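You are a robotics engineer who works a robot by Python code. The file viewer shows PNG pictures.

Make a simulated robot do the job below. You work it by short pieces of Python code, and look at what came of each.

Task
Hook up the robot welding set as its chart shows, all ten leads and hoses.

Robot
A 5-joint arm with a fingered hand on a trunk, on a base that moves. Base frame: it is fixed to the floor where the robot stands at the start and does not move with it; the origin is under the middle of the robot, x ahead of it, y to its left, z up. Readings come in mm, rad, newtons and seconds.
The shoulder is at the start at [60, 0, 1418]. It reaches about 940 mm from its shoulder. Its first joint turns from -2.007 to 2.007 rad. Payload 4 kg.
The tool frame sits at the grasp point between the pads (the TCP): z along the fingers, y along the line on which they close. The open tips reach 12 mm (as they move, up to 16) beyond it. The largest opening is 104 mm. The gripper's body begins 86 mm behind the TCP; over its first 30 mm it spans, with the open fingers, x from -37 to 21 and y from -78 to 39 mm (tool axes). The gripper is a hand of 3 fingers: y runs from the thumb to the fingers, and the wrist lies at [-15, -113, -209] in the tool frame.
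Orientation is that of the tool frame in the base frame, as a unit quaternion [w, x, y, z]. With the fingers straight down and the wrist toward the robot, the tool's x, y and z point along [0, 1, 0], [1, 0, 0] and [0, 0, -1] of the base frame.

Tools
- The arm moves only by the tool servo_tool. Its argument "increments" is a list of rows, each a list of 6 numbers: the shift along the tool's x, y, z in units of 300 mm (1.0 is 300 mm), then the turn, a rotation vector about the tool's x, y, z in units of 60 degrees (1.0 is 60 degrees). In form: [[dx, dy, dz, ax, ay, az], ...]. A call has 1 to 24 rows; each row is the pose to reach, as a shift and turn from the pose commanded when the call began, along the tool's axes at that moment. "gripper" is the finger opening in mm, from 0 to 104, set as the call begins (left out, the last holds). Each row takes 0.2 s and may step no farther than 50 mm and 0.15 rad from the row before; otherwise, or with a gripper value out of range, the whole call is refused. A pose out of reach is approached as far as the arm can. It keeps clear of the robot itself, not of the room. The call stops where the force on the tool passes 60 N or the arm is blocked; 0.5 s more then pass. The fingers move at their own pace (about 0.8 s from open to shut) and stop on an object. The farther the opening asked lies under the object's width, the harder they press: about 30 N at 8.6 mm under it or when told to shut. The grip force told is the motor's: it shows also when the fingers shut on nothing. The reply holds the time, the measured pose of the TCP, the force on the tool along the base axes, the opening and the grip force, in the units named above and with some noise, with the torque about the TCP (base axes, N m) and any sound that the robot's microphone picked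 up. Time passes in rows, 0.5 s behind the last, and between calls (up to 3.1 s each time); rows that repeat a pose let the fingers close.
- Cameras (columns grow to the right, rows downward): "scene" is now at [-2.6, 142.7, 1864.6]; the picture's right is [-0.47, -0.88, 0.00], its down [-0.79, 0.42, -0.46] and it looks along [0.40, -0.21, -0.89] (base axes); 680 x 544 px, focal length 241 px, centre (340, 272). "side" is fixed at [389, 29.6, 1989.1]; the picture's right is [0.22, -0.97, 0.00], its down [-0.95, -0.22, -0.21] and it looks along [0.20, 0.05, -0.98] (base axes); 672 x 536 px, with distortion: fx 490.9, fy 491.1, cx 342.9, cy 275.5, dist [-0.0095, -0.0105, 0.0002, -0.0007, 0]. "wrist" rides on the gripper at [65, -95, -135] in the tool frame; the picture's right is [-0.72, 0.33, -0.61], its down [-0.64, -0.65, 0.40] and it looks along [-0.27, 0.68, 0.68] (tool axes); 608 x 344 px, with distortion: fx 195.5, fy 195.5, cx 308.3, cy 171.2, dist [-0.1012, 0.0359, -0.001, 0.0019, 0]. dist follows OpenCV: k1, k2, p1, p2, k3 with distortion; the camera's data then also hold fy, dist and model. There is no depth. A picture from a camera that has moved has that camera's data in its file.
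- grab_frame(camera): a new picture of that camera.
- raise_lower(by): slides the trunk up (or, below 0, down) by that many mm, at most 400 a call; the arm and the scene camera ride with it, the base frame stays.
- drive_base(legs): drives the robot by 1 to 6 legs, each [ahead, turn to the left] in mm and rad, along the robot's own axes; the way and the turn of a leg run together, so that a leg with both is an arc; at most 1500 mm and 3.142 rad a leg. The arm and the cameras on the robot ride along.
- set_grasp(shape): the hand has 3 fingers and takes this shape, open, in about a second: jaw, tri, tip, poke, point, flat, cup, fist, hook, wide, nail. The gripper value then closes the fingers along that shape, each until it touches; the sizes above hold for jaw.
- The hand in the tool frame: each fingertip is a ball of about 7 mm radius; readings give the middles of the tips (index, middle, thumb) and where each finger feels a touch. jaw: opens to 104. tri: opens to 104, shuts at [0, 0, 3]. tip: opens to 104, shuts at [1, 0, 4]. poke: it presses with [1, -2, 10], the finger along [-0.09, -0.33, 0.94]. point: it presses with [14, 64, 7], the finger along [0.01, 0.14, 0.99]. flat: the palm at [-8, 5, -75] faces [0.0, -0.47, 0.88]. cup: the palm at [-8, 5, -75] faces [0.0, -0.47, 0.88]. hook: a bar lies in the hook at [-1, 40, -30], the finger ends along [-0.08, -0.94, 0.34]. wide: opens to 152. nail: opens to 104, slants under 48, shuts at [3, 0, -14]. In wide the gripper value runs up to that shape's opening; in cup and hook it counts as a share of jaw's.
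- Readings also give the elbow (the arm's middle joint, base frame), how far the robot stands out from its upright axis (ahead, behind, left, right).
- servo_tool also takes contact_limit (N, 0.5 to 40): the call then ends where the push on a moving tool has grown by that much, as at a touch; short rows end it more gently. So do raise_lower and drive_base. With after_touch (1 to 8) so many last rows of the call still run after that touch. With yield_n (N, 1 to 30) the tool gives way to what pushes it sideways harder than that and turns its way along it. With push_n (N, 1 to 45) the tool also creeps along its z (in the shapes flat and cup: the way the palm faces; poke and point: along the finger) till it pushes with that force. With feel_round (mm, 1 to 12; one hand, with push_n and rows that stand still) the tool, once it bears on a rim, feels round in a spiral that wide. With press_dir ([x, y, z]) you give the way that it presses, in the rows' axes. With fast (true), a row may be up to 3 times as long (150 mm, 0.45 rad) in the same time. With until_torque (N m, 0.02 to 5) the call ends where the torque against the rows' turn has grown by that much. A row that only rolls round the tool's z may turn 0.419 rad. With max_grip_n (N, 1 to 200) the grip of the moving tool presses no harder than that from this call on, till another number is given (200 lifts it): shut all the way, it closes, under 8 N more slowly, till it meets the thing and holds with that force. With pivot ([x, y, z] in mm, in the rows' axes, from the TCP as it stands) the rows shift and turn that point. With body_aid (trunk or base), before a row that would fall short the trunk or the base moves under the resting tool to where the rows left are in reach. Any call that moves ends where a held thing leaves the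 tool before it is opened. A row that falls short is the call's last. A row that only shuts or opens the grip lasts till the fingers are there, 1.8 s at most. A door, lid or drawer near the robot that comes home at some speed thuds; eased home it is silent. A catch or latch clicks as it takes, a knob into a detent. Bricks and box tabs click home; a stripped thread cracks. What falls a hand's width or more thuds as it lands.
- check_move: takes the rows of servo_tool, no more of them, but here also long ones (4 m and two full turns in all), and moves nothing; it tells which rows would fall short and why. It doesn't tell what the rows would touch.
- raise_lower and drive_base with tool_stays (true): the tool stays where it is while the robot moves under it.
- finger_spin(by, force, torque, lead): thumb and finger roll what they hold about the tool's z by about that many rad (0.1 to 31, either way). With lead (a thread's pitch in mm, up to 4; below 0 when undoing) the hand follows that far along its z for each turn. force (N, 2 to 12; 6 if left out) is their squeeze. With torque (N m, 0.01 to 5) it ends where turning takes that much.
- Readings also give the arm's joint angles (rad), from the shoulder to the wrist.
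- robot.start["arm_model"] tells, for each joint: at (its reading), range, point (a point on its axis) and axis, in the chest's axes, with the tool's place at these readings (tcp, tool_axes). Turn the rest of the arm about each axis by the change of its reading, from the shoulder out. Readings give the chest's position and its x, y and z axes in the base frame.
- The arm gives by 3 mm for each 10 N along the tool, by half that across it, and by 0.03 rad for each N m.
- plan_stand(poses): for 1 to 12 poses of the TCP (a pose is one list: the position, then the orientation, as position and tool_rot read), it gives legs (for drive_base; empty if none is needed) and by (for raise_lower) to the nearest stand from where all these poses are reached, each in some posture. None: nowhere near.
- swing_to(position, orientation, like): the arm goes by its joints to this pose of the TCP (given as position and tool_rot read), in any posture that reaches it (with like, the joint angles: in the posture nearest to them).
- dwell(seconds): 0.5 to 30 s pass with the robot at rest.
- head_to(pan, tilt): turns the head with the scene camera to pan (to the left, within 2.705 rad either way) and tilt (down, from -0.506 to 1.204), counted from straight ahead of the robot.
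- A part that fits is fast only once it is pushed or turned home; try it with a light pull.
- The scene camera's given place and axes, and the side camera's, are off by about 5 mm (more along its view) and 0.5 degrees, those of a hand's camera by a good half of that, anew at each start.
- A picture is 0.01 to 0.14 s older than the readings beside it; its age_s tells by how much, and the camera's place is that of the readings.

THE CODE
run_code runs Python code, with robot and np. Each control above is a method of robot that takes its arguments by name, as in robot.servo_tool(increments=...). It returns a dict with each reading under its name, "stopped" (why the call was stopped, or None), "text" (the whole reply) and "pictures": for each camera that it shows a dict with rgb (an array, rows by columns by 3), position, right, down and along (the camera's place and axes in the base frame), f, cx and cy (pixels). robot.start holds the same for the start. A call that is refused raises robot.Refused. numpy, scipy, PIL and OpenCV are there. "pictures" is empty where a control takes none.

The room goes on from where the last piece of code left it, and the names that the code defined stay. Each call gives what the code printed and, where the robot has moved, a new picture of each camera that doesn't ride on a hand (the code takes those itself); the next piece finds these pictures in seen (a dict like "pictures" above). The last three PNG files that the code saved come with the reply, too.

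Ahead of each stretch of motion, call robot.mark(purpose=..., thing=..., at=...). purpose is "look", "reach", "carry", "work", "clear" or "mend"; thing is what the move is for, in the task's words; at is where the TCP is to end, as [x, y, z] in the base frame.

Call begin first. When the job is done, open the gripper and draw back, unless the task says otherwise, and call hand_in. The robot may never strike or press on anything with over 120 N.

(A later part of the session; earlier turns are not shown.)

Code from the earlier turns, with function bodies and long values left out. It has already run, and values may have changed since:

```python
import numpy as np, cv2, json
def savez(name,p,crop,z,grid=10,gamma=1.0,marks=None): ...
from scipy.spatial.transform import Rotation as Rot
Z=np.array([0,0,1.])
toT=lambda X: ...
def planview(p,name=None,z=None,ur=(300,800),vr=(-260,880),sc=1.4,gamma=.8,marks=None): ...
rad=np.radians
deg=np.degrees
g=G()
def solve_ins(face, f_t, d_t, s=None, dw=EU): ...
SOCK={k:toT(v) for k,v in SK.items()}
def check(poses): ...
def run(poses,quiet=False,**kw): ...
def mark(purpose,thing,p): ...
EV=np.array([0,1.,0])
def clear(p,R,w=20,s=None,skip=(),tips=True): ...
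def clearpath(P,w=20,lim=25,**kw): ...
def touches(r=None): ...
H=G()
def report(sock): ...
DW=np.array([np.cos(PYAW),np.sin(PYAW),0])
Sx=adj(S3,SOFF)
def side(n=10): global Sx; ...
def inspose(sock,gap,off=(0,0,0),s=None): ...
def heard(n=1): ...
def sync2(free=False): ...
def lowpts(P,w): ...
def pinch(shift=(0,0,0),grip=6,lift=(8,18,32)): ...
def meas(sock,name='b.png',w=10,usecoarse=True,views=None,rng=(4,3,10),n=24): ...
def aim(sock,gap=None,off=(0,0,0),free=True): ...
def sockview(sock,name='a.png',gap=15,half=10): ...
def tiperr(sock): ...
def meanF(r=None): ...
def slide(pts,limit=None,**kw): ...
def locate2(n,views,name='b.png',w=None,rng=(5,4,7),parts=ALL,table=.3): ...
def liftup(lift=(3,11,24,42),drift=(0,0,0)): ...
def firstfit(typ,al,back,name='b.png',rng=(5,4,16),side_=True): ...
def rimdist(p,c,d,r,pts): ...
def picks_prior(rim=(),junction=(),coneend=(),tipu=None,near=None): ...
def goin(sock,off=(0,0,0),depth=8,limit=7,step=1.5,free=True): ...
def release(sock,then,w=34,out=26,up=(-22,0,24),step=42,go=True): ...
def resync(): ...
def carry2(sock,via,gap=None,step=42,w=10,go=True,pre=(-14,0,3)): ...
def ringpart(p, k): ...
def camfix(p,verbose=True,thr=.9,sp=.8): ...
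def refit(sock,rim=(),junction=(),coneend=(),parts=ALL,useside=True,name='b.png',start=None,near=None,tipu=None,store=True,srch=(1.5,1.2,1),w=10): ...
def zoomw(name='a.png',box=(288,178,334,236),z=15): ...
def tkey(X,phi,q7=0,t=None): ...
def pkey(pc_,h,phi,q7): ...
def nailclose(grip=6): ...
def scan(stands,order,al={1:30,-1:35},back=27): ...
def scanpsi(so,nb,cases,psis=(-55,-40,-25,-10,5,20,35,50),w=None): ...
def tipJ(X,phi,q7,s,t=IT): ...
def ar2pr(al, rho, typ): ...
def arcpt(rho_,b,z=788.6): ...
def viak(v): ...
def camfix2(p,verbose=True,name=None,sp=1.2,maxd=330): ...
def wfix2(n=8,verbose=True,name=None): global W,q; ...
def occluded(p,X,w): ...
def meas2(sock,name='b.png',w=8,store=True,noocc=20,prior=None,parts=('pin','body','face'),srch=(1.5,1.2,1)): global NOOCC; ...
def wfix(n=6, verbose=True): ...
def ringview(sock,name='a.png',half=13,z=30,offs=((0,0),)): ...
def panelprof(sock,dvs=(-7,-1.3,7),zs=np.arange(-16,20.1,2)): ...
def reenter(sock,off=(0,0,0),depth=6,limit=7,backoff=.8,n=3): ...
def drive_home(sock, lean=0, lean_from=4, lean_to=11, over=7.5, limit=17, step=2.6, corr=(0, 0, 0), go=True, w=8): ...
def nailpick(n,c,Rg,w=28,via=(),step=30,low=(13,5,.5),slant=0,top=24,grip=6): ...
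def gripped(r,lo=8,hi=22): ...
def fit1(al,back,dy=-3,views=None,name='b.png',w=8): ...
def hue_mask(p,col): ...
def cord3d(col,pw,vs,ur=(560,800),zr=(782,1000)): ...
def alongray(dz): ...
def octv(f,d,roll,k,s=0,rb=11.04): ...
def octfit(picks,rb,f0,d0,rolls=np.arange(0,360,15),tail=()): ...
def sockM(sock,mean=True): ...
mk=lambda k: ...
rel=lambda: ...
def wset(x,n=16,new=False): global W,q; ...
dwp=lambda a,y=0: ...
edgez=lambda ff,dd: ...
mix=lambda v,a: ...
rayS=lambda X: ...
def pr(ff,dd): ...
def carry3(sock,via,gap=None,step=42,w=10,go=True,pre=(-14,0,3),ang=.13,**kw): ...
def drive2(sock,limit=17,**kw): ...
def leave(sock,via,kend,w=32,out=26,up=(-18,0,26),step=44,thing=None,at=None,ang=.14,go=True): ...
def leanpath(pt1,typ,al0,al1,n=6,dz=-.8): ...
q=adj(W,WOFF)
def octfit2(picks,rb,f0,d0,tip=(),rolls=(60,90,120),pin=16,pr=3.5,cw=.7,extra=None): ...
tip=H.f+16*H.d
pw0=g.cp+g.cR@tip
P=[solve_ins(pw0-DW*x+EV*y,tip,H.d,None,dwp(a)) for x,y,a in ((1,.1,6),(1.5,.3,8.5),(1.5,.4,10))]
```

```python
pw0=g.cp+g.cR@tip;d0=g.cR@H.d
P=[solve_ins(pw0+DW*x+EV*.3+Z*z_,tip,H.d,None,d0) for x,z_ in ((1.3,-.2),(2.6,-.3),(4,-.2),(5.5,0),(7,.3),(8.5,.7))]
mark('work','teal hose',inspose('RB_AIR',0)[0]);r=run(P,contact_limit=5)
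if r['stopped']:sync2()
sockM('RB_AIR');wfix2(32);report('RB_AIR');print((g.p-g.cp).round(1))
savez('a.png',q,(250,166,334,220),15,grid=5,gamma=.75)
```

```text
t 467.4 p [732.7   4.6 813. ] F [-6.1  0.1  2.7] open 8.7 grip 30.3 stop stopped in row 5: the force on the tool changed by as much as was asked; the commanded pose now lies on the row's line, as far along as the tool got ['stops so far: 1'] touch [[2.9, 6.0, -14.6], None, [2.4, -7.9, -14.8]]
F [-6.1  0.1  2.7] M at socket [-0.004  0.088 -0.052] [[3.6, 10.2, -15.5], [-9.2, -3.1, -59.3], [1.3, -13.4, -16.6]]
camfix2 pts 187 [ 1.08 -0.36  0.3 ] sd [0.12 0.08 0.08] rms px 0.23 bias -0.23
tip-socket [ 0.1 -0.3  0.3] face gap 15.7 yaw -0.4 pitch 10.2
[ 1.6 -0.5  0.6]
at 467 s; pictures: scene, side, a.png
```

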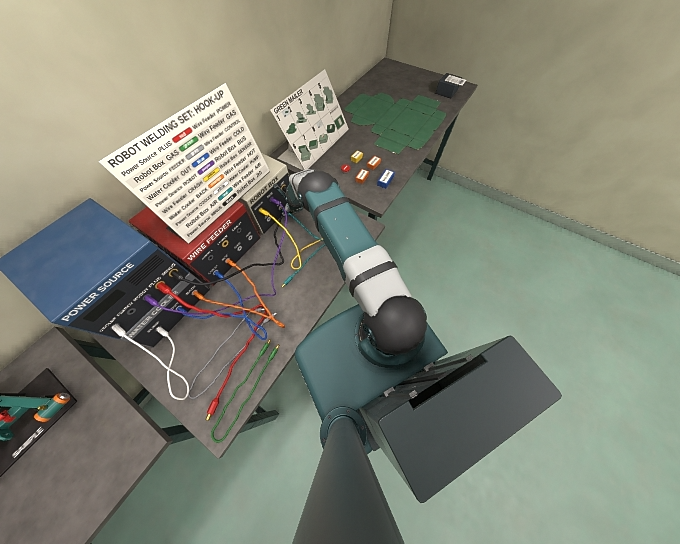

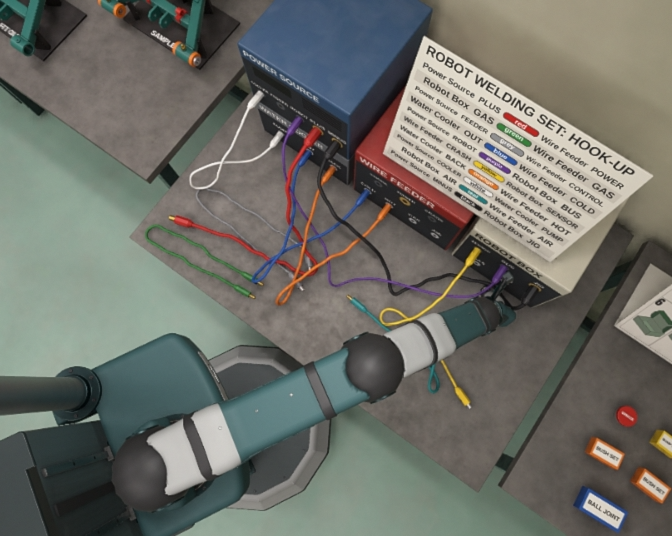

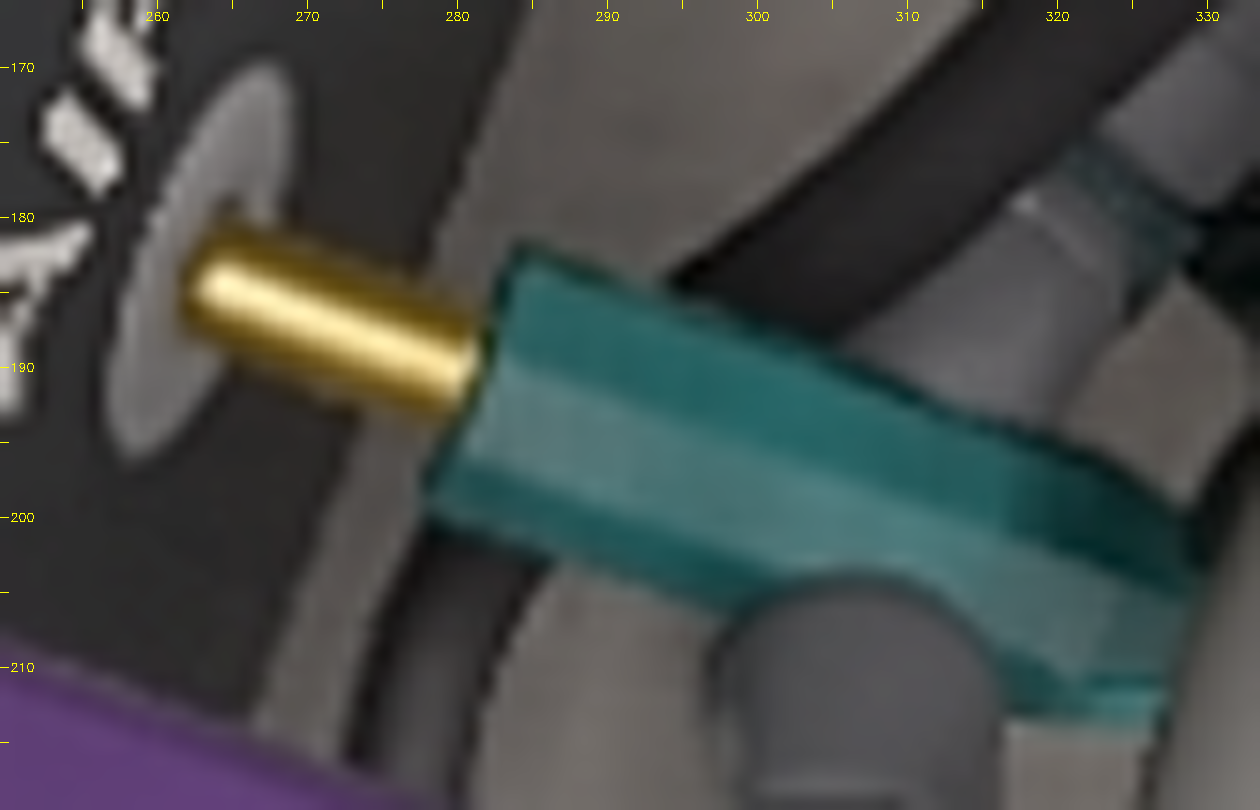

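```python
wfix2(48);ringview('RB_AIR','a.png',half=14,z=26);panelprof('RB_AIR',dvs=(-7,-4,0,4,7),zs=np.arange(-14,14.1,1.5))
```

```text
camfix2 pts 188 [ 1.08 -0.36  0.31] sd [0.12 0.08 0.08] rms px 0.24 bias -0.23
z     -14  -12  -11   -9   -8   -6   -5   -3   -2    0    1    2    4    5    7    8   10   11   13
B-7.0   17   16   20   33   52   69   78   81   81   82   86   90   94  102  107   80   40   27   29
R       22   20   24   37   55   72   81   84   85   86   90   94   98  105  110   82   41   27   29
B-4.0   12   14   15   17   27   43   54   52   42   41   64   86   93   94  101  108   77   35   25
R       64   61   57   54   59   69   75   69   55   51   70   91   97   98  105  111   79   36   26
B 0.0   78   94  115  137  153  167  173  150   91   32   13   33   63   79   87  106  114   65   24
R      173  191  212  231  244  257  264  238  168   95   60   64   82   90   93  110  118   67   26
B 4.0   15   21   38   57   67   67   60   50   45   48   57   67   76   82   89   91   68   34   23
R       22   29   47   68   80   82   78   69   65   68   74   81   85   88   93   95   71   36   24
B 7.0   20   17   17   30   54   73   79   77   76   77   78   80   85   90   82   54   27   22   27
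R       21   19   19   32   56   76   82   80   80   80   81   83   88   93   85   56   28   23   27
at 467 s; pictures: a.png
```

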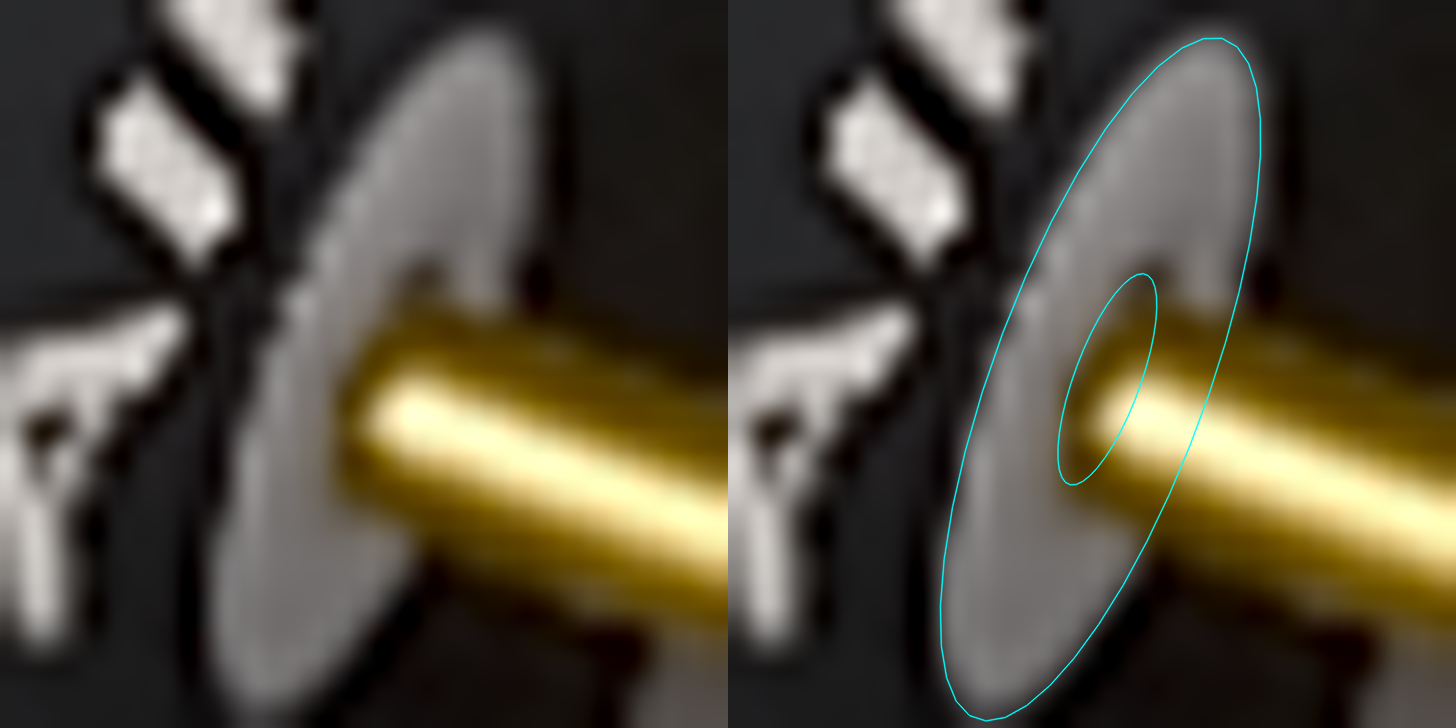

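```python
pw0=g.cp+g.cR@tip;d0=g.cR@H.d
P=[solve_ins(pw0+DW*x+EV*y+Z*z_,tip,H.d,None,d0) for x,y,z_ in ((-.3,-.9,0),(.8,-1.3,0),(2.2,-1.3,0),(3.6,-1.3,0),(5,-1.2,.2),(6.5,-1.2,.5),(8,-1.2,.9))]
mark('work','teal hose',inspose('RB_AIR',0)[0]);r=run(P,contact_limit=5.5)
if r['stopped']:sync2()
sockM('RB_AIR');wfix2(32);report('RB_AIR');print((g.p-g.cp).round(1))
savez('a.png',q,(250,166,334,220),15,grid=5,gamma=.75)
```

```text
t 469.1 p [732.4   3.  812.1] F [-6.1  0.7  3.1] open 8.7 grip 29.5 stop stopped in row 6: the force on the tool changed by as much as was asked; the commanded pose now lies on the row's line, as far along as the tool got ['stops so far: 1'] touch [[3.5, 6.3, -15.1], None, [2.6, -9.1, -14.7]]
F [-6.1  0.7  3.1] M at socket [-0.063  0.126 -0.168] [[3.6, 10.2, -15.5], [-9.2, -3.1, -59.3], [1.3, -13.4, -16.6]]
camfix2 pts 188 [-0.05 -0.34  0.09] sd [0.12 0.09 0.08] rms px 0.24 bias -0.24
tip-socket [ 0.8 -1.4 -0.3] face gap 14.9 yaw -0.5 pitch 10.3
[ 1.6 -0.5  0.4]
at 469 s; pictures: scene, side, a.png
```

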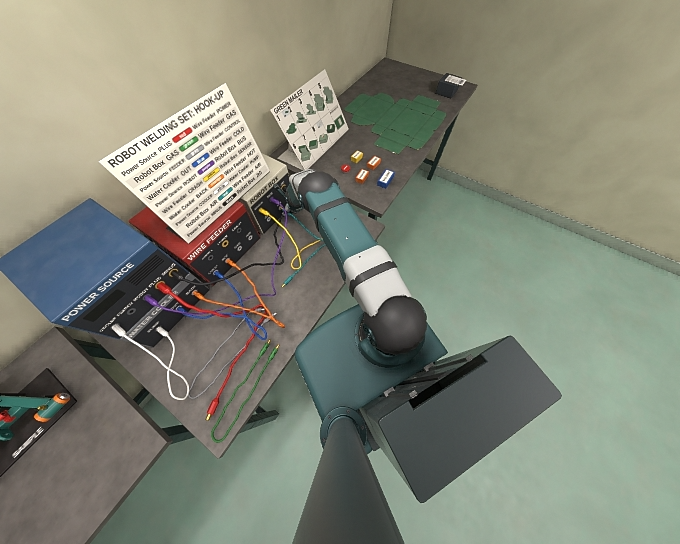

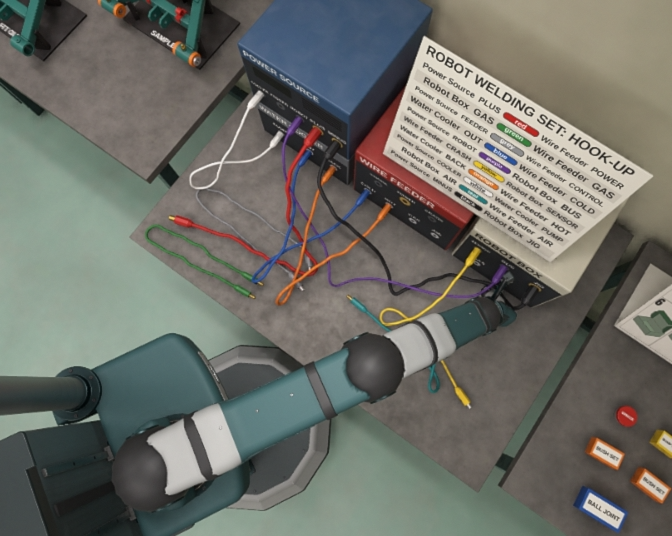

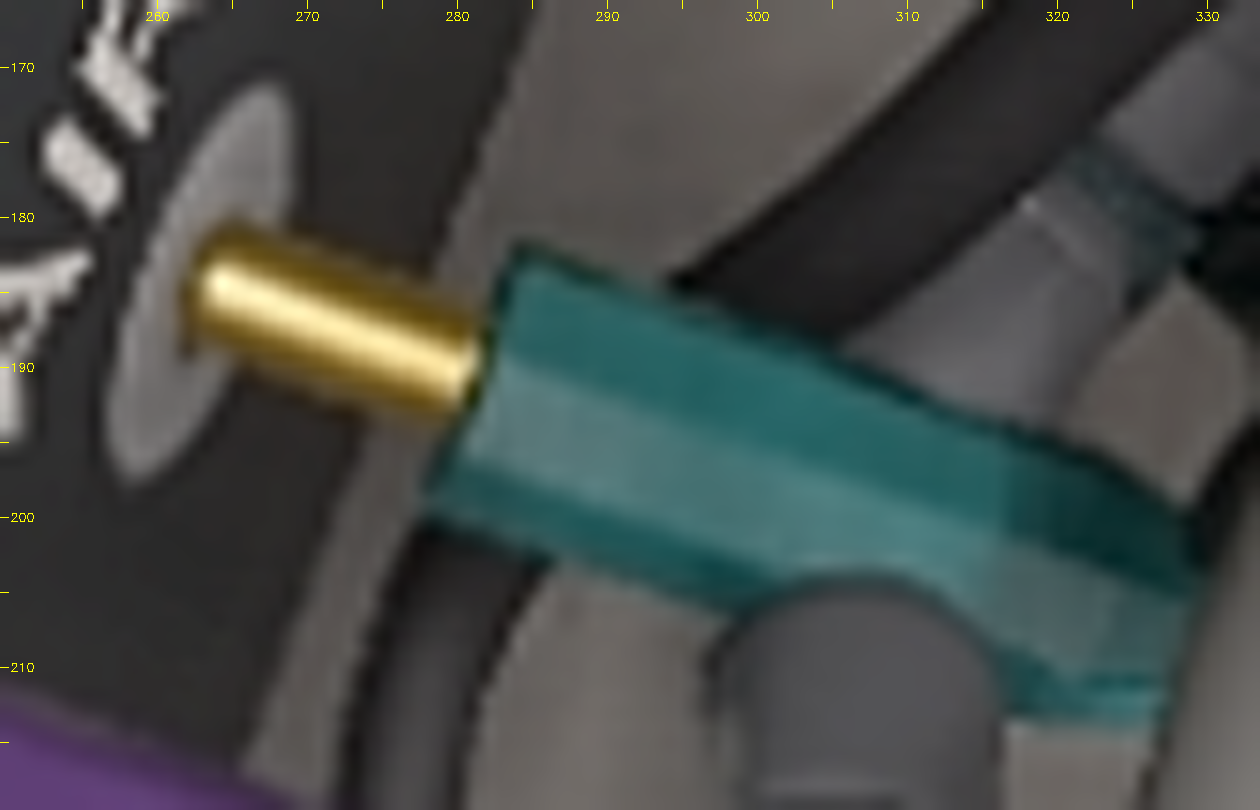

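```python
pw0=g.cp+g.cR@tip;d0=g.cR@H.d;T0=toT(g.r['wrist_torque']);F0=g.F.copy()
P=[solve_ins(pw0+DW*x,tip,H.d,None,d0) for x in (1.5,3,3,3)]
r=run(P);F1=meanF();T1=toT(r['wrist_torque']);print('dF',(F1-F0).round(1),'dT',(T1-T0).round(3))
wfix2(48);report('RB_AIR');ringview('RB_AIR','a.png',half=14,z=26);panelprof('RB_AIR',dvs=(-2,0,2),zs=np.arange(-6,10.1,1.))
savez('b.png',q,(240,100,400,260),6,grid=10,gamma=.7)
```

```text
t 470.0 p [734.1   3.7 812.1] F [-8.1 -0.1  2.8] open 8.7 grip 30.1 stop None ['mean force: [-7.16, 3.07, 2.39]', 'stops so far: 1'] touch [[3.5, 5.9, -14.9], None, [2.3, -9.4, -13.8]]
   off [0.1 0.6 0.3] [ 0.13 -0.1  -0.43]
dF [-1.7 -0.6 -0.7] dT [ 0.015 -0.037 -0.02 ]
camfix2 pts 189 [ 0.73 -0.83  0.6 ] sd [0.1  0.08 0.08] rms px 0.23 bias -0.25
tip-socket [ 2.  -1.5 -0.8] face gap 13.7 yaw -0.4 pitch 10.1
z      -6   -5   -4   -3   -2   -1    0    1    2    3    4    5    6    7    8    9   10
B-2.0   46   33   22   14   10    8    8   13   26   49   74   92  102  109  115  115  101
R      121  106   91   79   71   63   57   54   59   74   92  105  111  115  120  119  104
B 0.0  143  151  157  165  173  177  169  146  117   91   76   74   81   94  107  113  102
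R      230  237  244  251  258  258  246  219  183  148  121  108  105  110  118  120  106
B 2.0   12   11   10   10   13   18   25   35   45   56   66   73   81   91  103  109   99
R       65   67   68   70   73   78   84   89   95   99  101  101  101  105  112  115  103
at 470 s; pictures: scene, side, a.png, b.png
```

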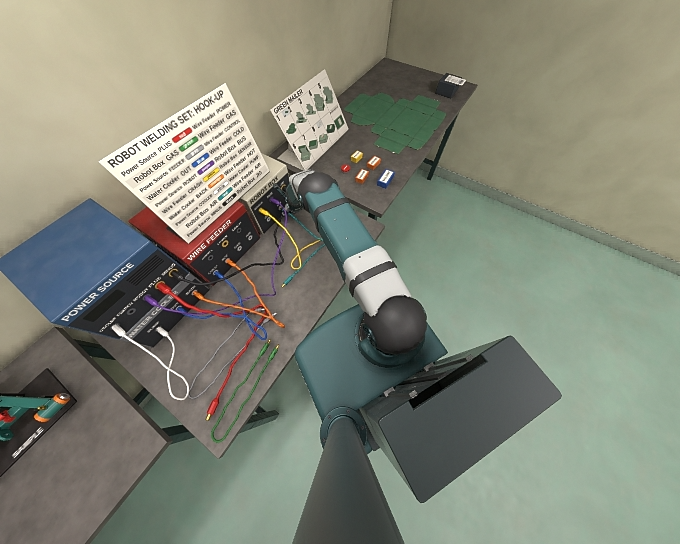

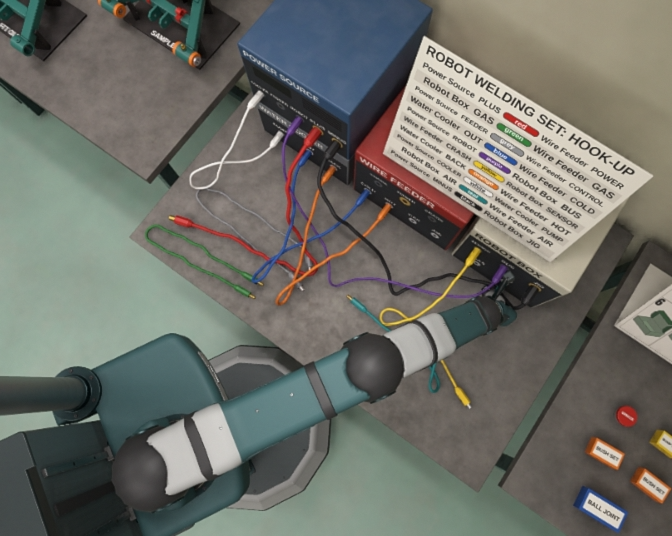

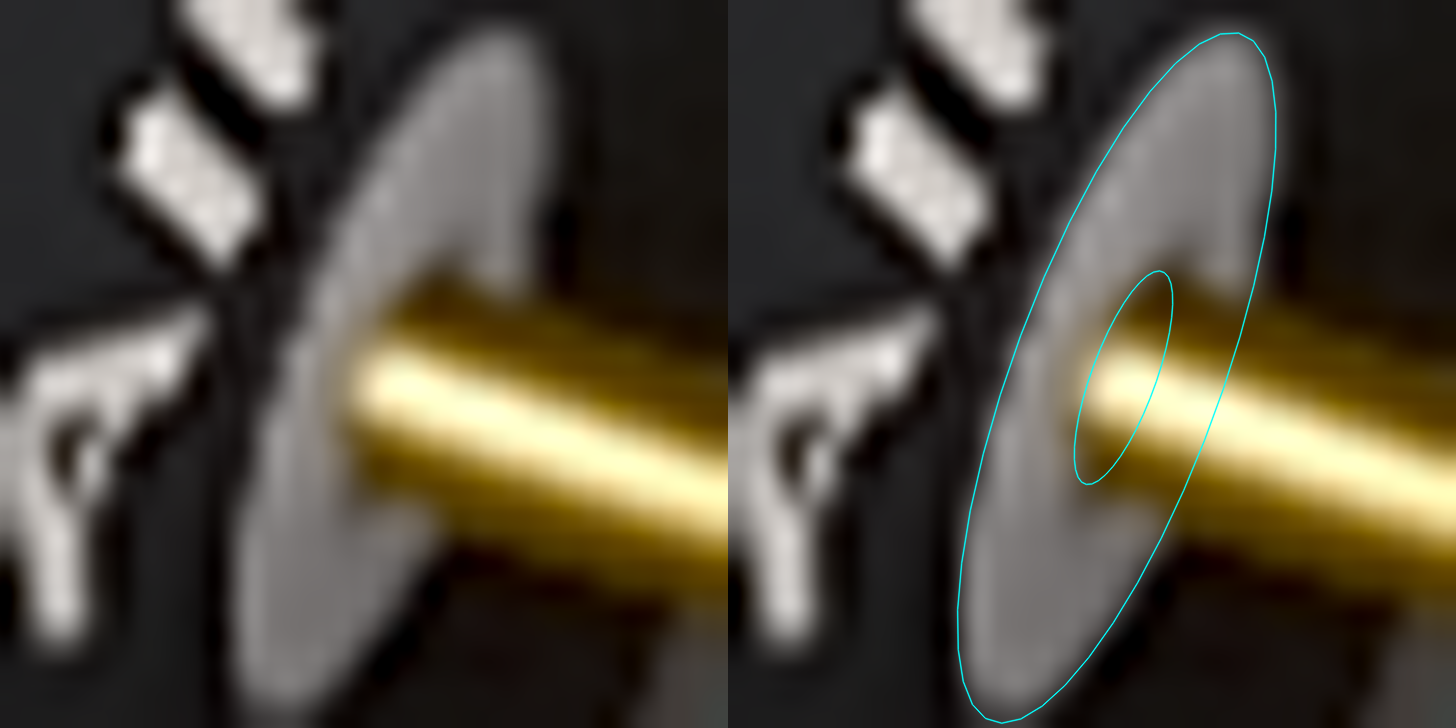

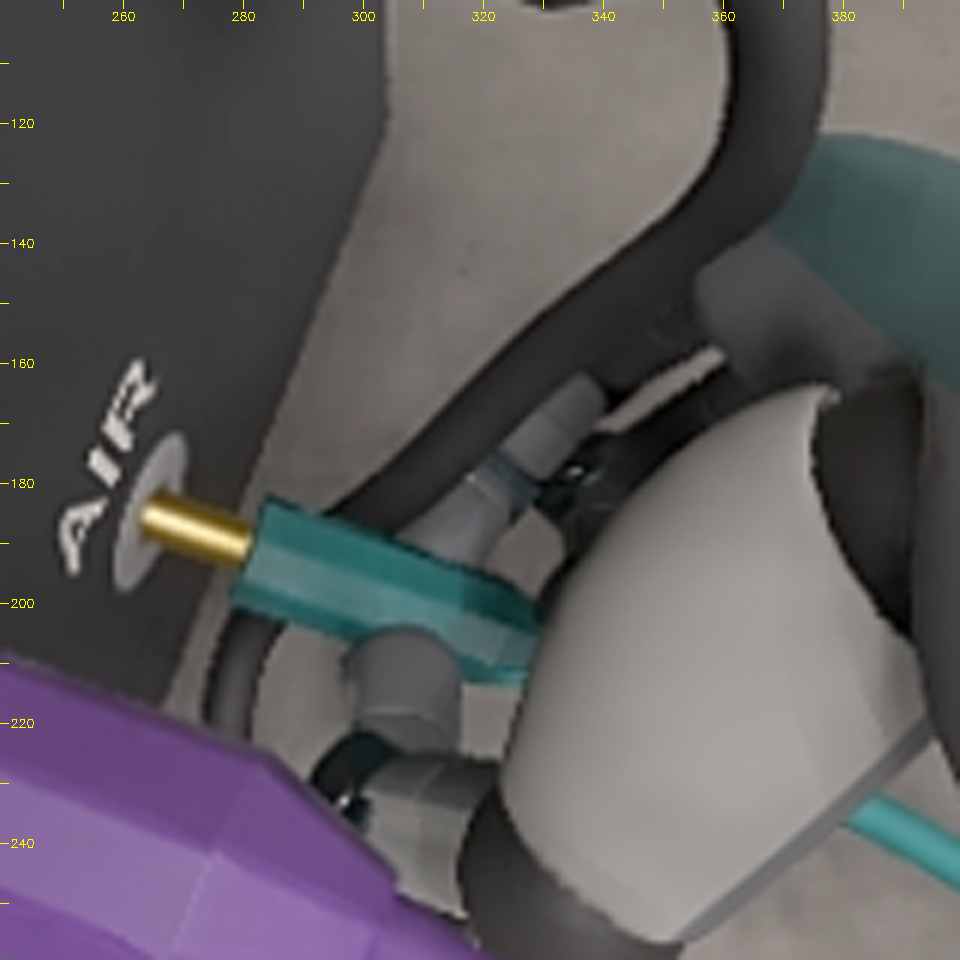

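```python
pc=np.mean(touches()[::2],0);back=(H.f-pc)@H.d;pc=H.f-back*H.d;pw0=g.cp+g.cR@pc;pwa=g.p+g.R@pc;print(back,(pwa-SOCK['RB_AIR']).round(1))
d_in=g.cR.T@DW;ax=np.cross(H.d,[0,0,1.]);ax/=np.linalg.norm(ax);print('hand alpha',deg(np.arcsin(d_in[2])))
dz=SOCK['RB_AIR'][2]-pwa[2]-1.8;dv=(SOCK['RB_AIR']-pwa)@EV
P=[solve_ins(pw0+DW*x+Z*dz*a+EV*dv*a*.7,pc,Rot.from_rotvec(ax*rad(2.5*a)).as_matrix()@d_in,None,DW) for x,a in ((.8,.25),(2,.5),(3.5,.75),(5,.92),(7,1))]
print(dz,dv,clearpath(P,9,20))
mark('work','teal hose',inspose('RB_AIR',0)[0]);r=run(P,contact_limit=8)
if r['stopped']:sync2()
sockM('RB_AIR');wfix2(24);print((g.p+g.R@pc-SOCK['RB_AIR']).round(1),(g.p-g.cp).round(1))
savez('a.png',q,(240,100,400,280),6,grid=10,gamma=.7)
```

```text
25.722564913039914 [-39.   -1.3  -8.2]
hand alpha 31.508979863882526
6.350678783955073 1.2899831921587483 {'RB_JIG': (17.5, 25, 4), 'RB_BUS': (2.4, 22, 4)}
t 471.4 p [734.2   2.6 812.1] F [-6.2  0.5  0.8] open 8.4 grip 30.4 stop stopped in row 5: the force on the tool changed by as much as was asked; the commanded pose now lies on the row's line, as far along as the tool got ['stops so far: 1'] touch [[3.0, 5.9, -14.4], None, [2.3, -8.7, -15.2]]
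F [-6.2  0.5  0.8] M at socket [ 0.042  0.048 -0.14 ] [[3.6, 10.2, -15.5], [-9.2, -3.1, -59.3], [2.3, -13.0, -14.2]]
camfix2 pts 188 [-0.59  0.54 -0.98] sd [0.12 0.08 0.08] rms px 0.24 bias -0.25
[-38.8  -0.2  -7.1] [ 1.3  0.2 -3.1]
at 471 s; pictures: scene, side, a.png
```

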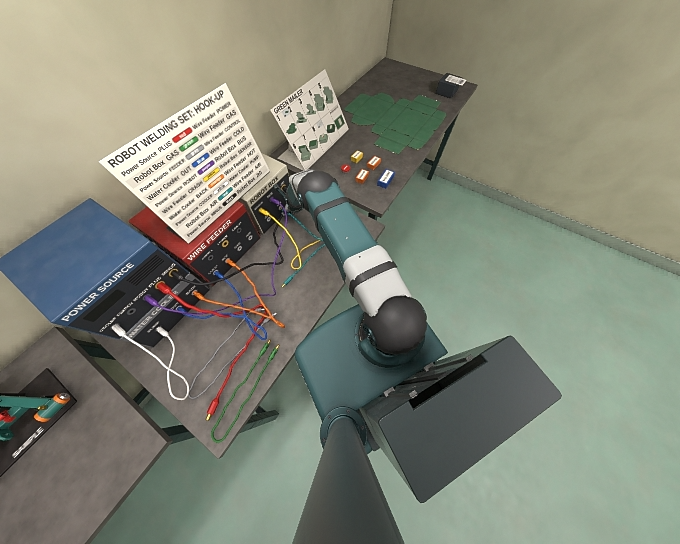

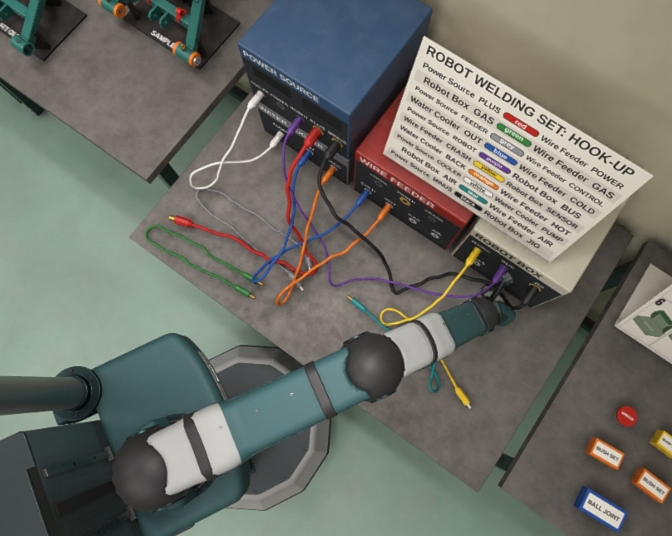

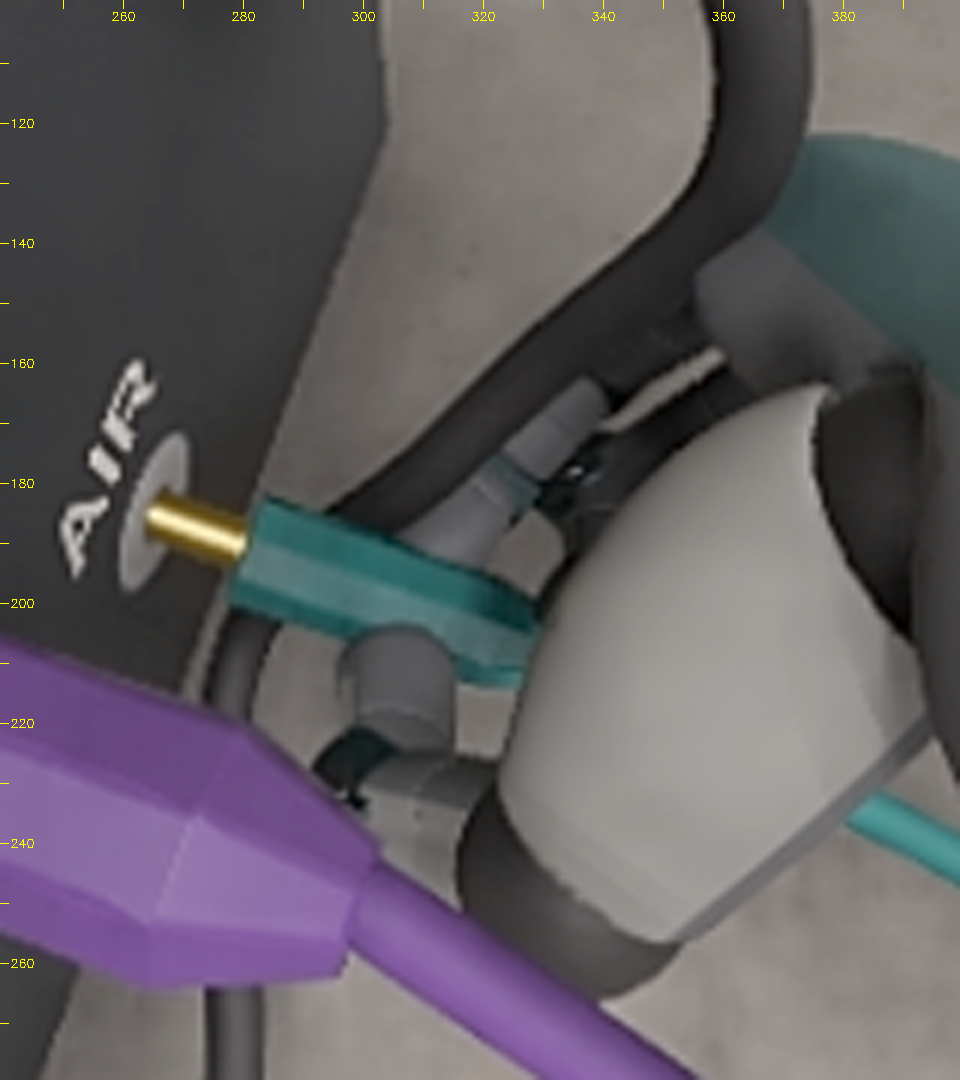

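```python
pw0=g.cp+g.cR@pc;pwa=g.p+g.R@pc;d_in=g.cR.T@DW;print('hand alpha',deg(np.arcsin(d_in[2])),(pw0-SOCK['RB_AIR']).round(1))
P=[solve_ins(pw0+DW*x+Z*z_,pc,d_in,None,DW) for x,z_ in ((1,0),(2,1),(3,2.2),(4.2,3),(5.5,3.3),(5.5,3.3))]
mark('work','teal hose',inspose('RB_AIR',0)[0]);r=run(P,gripper=0,max_grip_n=8)
sockM('RB_AIR');wfix2(24);print((g.p+g.R@pc-SOCK['RB_AIR']).round(1),(g.p-g.cp).round(1))
savez('a.png',q,(240,140,360,250),8,grid=10,gamma=.7)
```

```text
hand alpha 33.788510518888465 [-40.2  -0.3  -4.1]
t 472.7 p [736.8   7.3 814.5] F [-15.8  -0.2  -3.1] open 8.8 grip 8.2 stop None ['stops so far: 1'] touch [[3.5, 6.0, -13.6], None, [2.3, -9.0, -15.3]]
   off [-1.8  3.9 -4.8] [ 0.52  0.11 -0.57]
F [-15.8  -0.2  -3.1] M at socket [ 0.168 -0.218 -0.121] [[3.3, 10.0, -14.4], [-9.2, -3.1, -59.3], [1.0, -14.1, -15.2]]
camfix2 pts 187 [ 0.65 -1.    0.01] sd [0.11 0.09 0.09] rms px 0.25 bias -0.24
[-36.9   2.5  -5.3] [-2.2  2.8 -4.5]
at 473 s; pictures: scene, side, a.png
```

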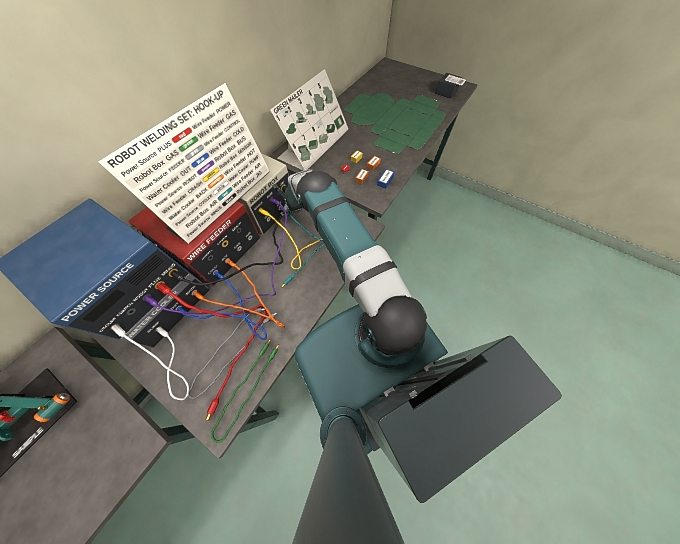

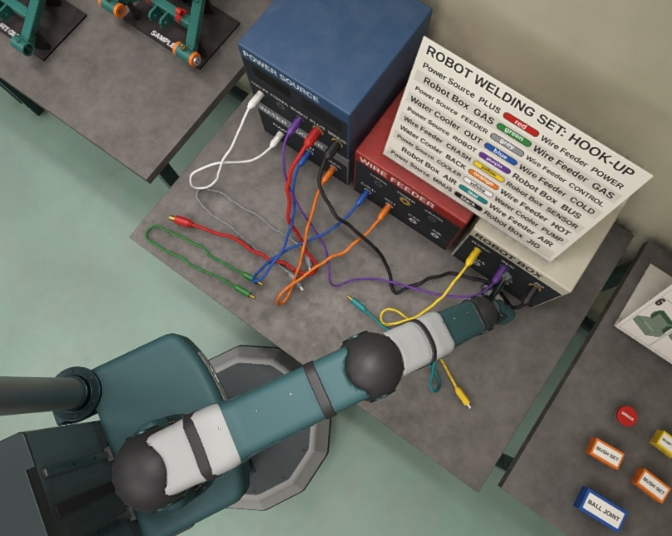

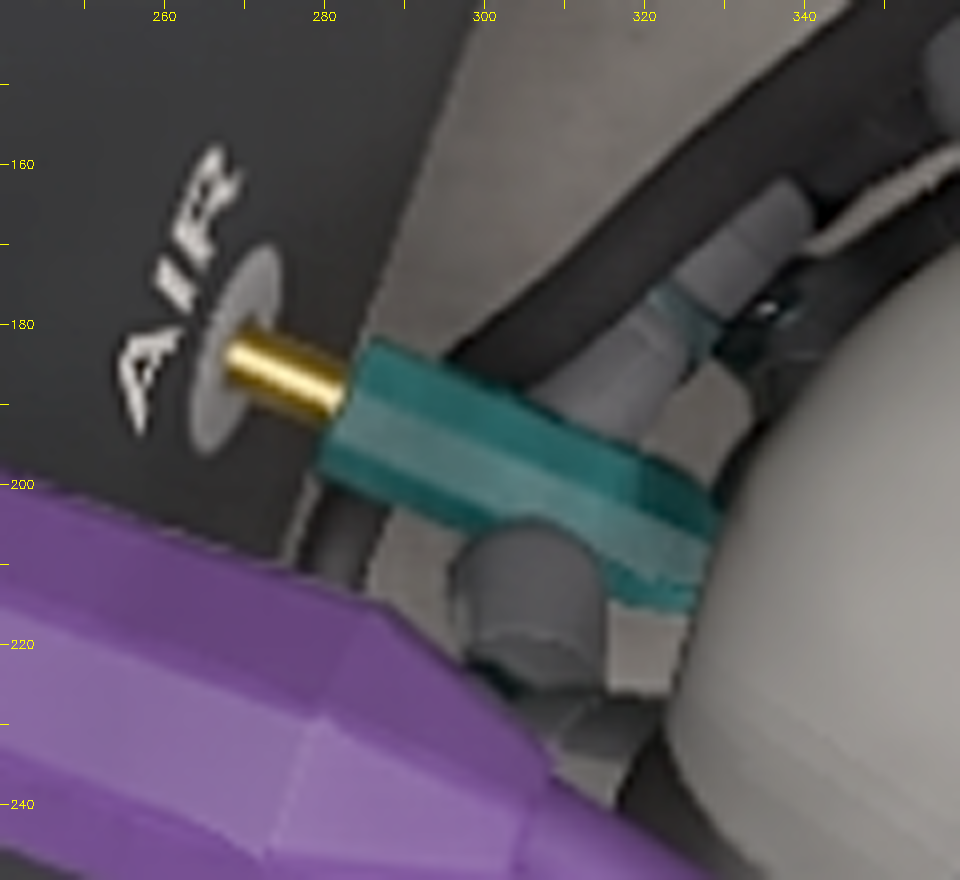

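```python
S=SOCK['RB_AIR'];pwa=g.p+g.R@pc;pwc=g.cp+g.cR@pc;print((pwa-S).round(1),(pwc-S).round(1))
def handpose(pw,al,yaw=-.06,pc_=None,typ=1):
    d_t=np.array([typ*np.cos(rad(al)),yaw,np.sin(rad(al))]);d_t/=np.linalg.norm(d_t);return solve_ins(pw,pc if pc_ is None else pc_,d_t,None,DW)
print((g.cR.T@DW).round(3));y0=(g.cR.T@DW)[1]
P=[handpose(S+np.array(x),al,y0) for x,al in (((-36.5,0,-3.5),35),((-37.5,0,-4.8),37.5),((-37.8,0,-4.5),40.5),((-37.8,0,-3),43),((-37.6,0,-1.8),44),((-37.6,0,-1.8),44))]
print(check(P)[:22],clearpath(P[-1:],9,30))
mark('work','teal hose',inspose('RB_AIR',0)[0]);r=run(P)
sockM('RB_AIR');wfix2(24);print((g.p+g.R@pc-S).round(1),(g.p-g.cp).round(1))
savez('a.png',q,(240,100,400,280),6,grid=10,gamma=.7)
```

```text
[-36.9   2.5  -5.3] [-34.7  -0.3  -0.8]
[ 0.831 -0.03   0.556]
every row is in reach
 {'RB': (29.3, 15, 0), 'RB_BUS': (13.9, 22, 0)}
t 474.0 p [738.4   3.6 815. ] F [-5.8  2.  -0.8] open 8.3 grip 7.8 stop None ['stops so far: 1'] touch [[3.1, 6.1, -14.4], None, [2.0, -8.8, -14.8]]
   off [ 0.   0.9 -4.2] [ 0.25  0.34 -0.08]
F [-5.8  2.  -0.8] M at socket [ 0.043  0.032 -0.105] [[3.3, 10.0, -14.4], [-9.2, -3.1, -59.3], [1.0, -14.1, -15.2]]
camfix2 pts 183 [ 0.35 -0.44 -1.31] sd [0.12 0.1  0.08] rms px 0.21 bias -0.28
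[-38.1   0.8  -4.7] [-0.6  0.9 -2.9]
at 474 s; pictures: scene, side, a.png
```

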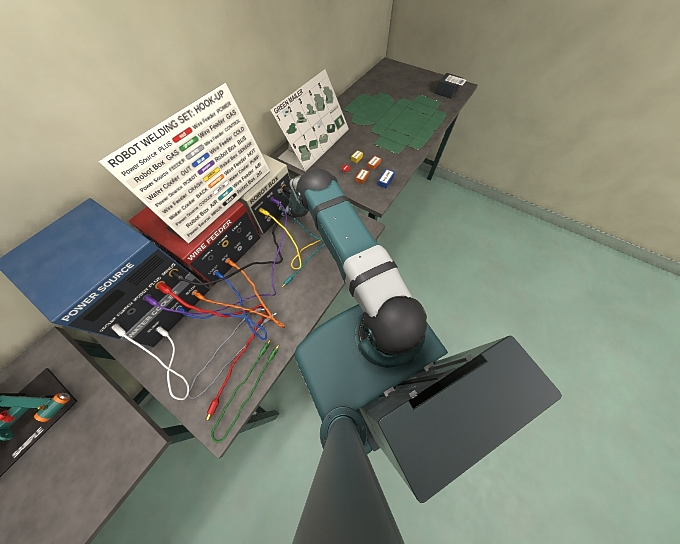

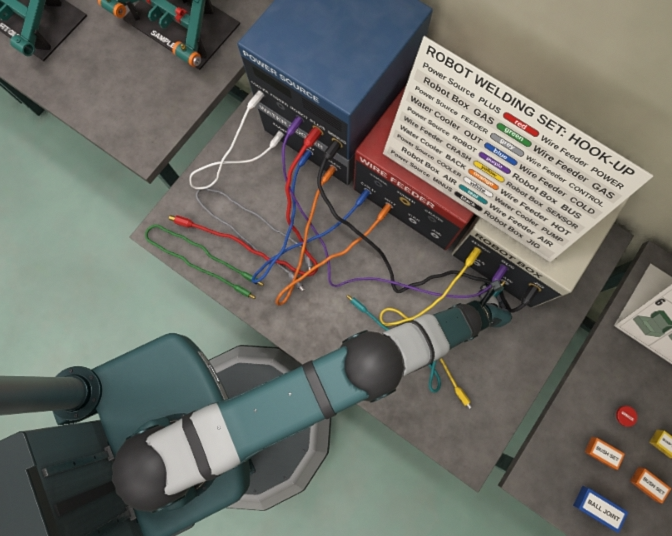

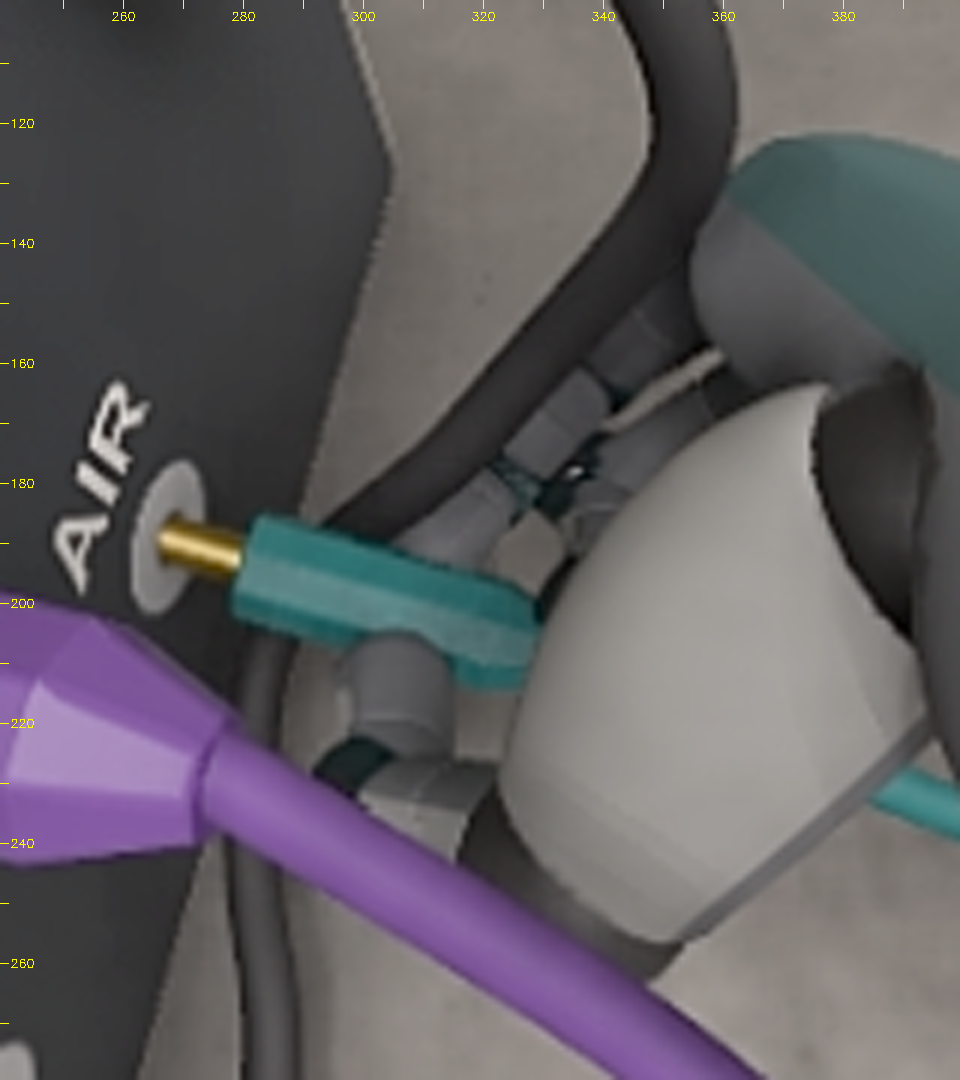

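```python
P=[handpose(S+np.array(x),al,y0) for x,al in (((-37.4,-.2,0),44.5),((-36.5,-.4,1.4),45),((-35,-.5,1.8),45.5),((-33.2,-.5,1.8),46),((-33.2,-.5,1.8),46))]
r=run(P)
sockM('RB_AIR');wfix2(24);print((g.p+g.R@pc-S).round(1),(g.p-g.cp).round(1))
savez('a.png',q,(240,100,400,280),6,grid=10,gamma=.7)
```

```text
t 475.2 p [741.4   4.2 819.1] F [-12.5   0.9  -2.9] open 8.8 grip 8.2 stop None ['stops so far: 1'] touch [[2.8, 5.8, -12.4], [-11.7, 1.8, -31.1], [1.0, -7.3, -15.5]]
   off [-1.8  2.2 -3.9] [ 0.45  0.5  -0.13]
F [-12.5   0.9  -2.9] M at socket [ 0.018 -0.015 -0.119] [[3.6, 10.1, -14.9], [-9.2, -3.1, -59.3], [1.0, -14.1, -15.2]]
camfix2 pts 171 [ 0.94 -0.37  0.56] sd [0.12 0.1  0.09] rms px 0.21 bias -0.30
[-35.6   0.9  -2.7] [-2.5  1.4 -4.5]
at 475 s; pictures: scene, side, a.png
```

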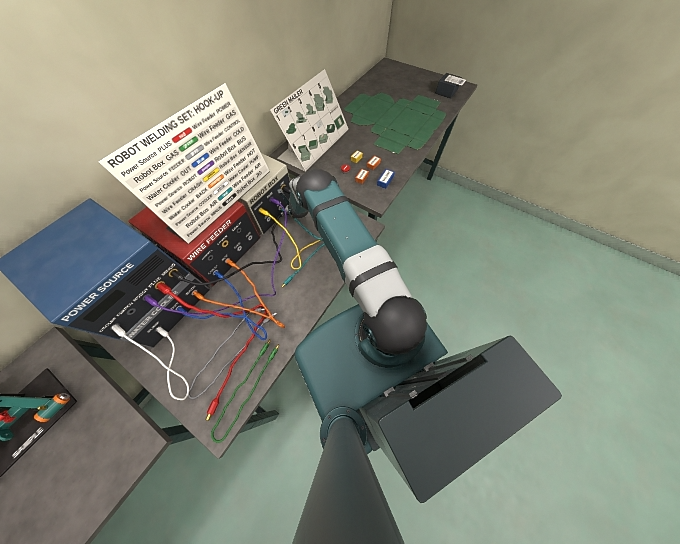

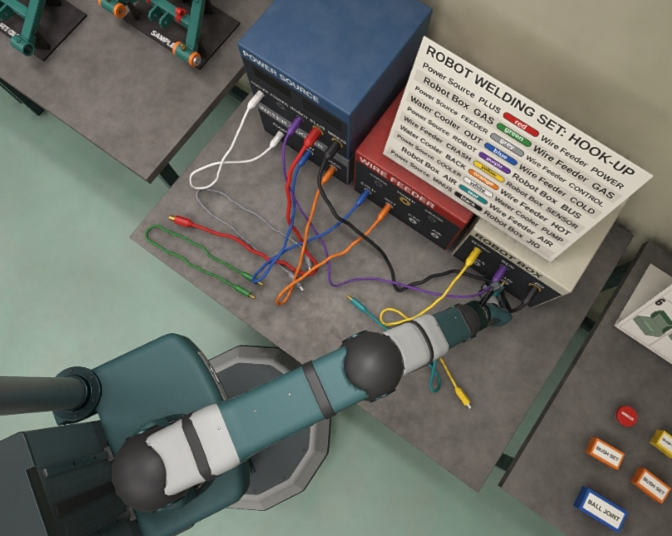

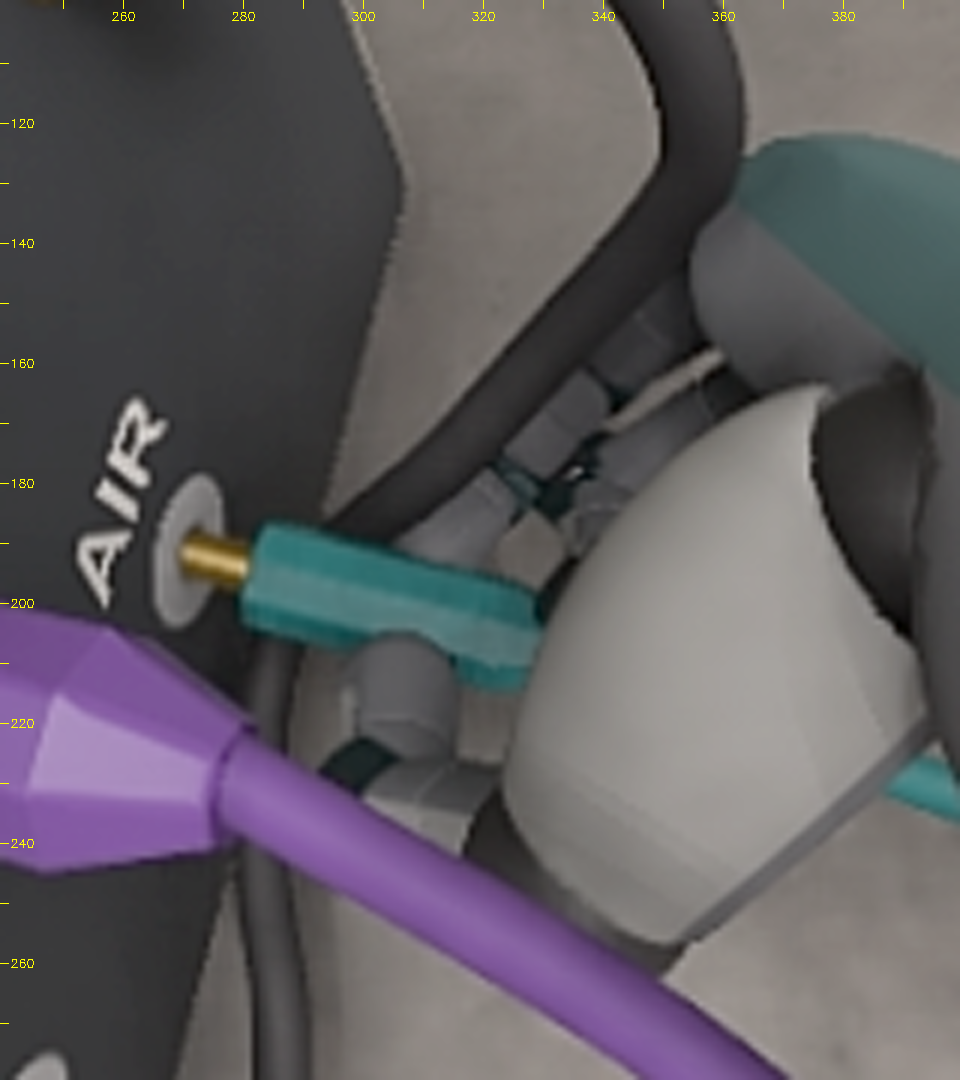

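```python
P=[handpose(S+np.array(x),al,y0) for x,al in (((-33.8,-.5,1.6),44),((-33,-.6,1.8),42.5),((-31,-.8,2.2),42),((-28.5,-.8,2.4),42),((-26,-.8,2.4),42),((-23.5,-.8,2.4),42),((-21,-.8,2.4),42),((-19,-.8,2.4),42),((-17.5,-.8,2.4),42))]
mark('work','teal hose',P[-1][0]);r=run(P,gripper=0,max_grip_n=200,contact_limit=16)
if r['stopped']:sync2()
sockM('RB_AIR');wfix2(24);print((g.p+g.R@pc-S).round(1),(g.p-g.cp).round(1),heard(),clear(g.p,g.R,9)['RB_BUS'])
savez('a.png',q,(240,100,400,280),6,grid=10,gamma=.7)
```

```text
t 477.2 p [742.9   4.  816.5] F [-7.3  1.1  4. ] open 7.7 grip 30.3 stop stopped in row 7: the force on the tool changed by as much as was asked; the commanded pose now lies on the row's line, as far along as the tool got ['stops so far: 1'] touch [[4.0, 5.8, -13.2], [-12.7, 3.4, -32.1], [0.8, -7.3, -14.3]]
F [-7.3  1.1  4. ] M at socket [ 0.001  0.146 -0.219] [[3.5, 9.6, -14.3], [-8.4, -1.7, -59.0], [0.0, -13.1, -15.5]]
camfix2 pts 184 [1.27 0.14 0.42] sd [0.12 0.1  0.08] rms px 0.22 bias -0.29
[-33.8   0.7  -5. ] [ 0.2  0.6 -0.9] [] (np.float64(11.741151992408168), np.int64(22))
at 477 s; pictures: scene, side, a.png
```

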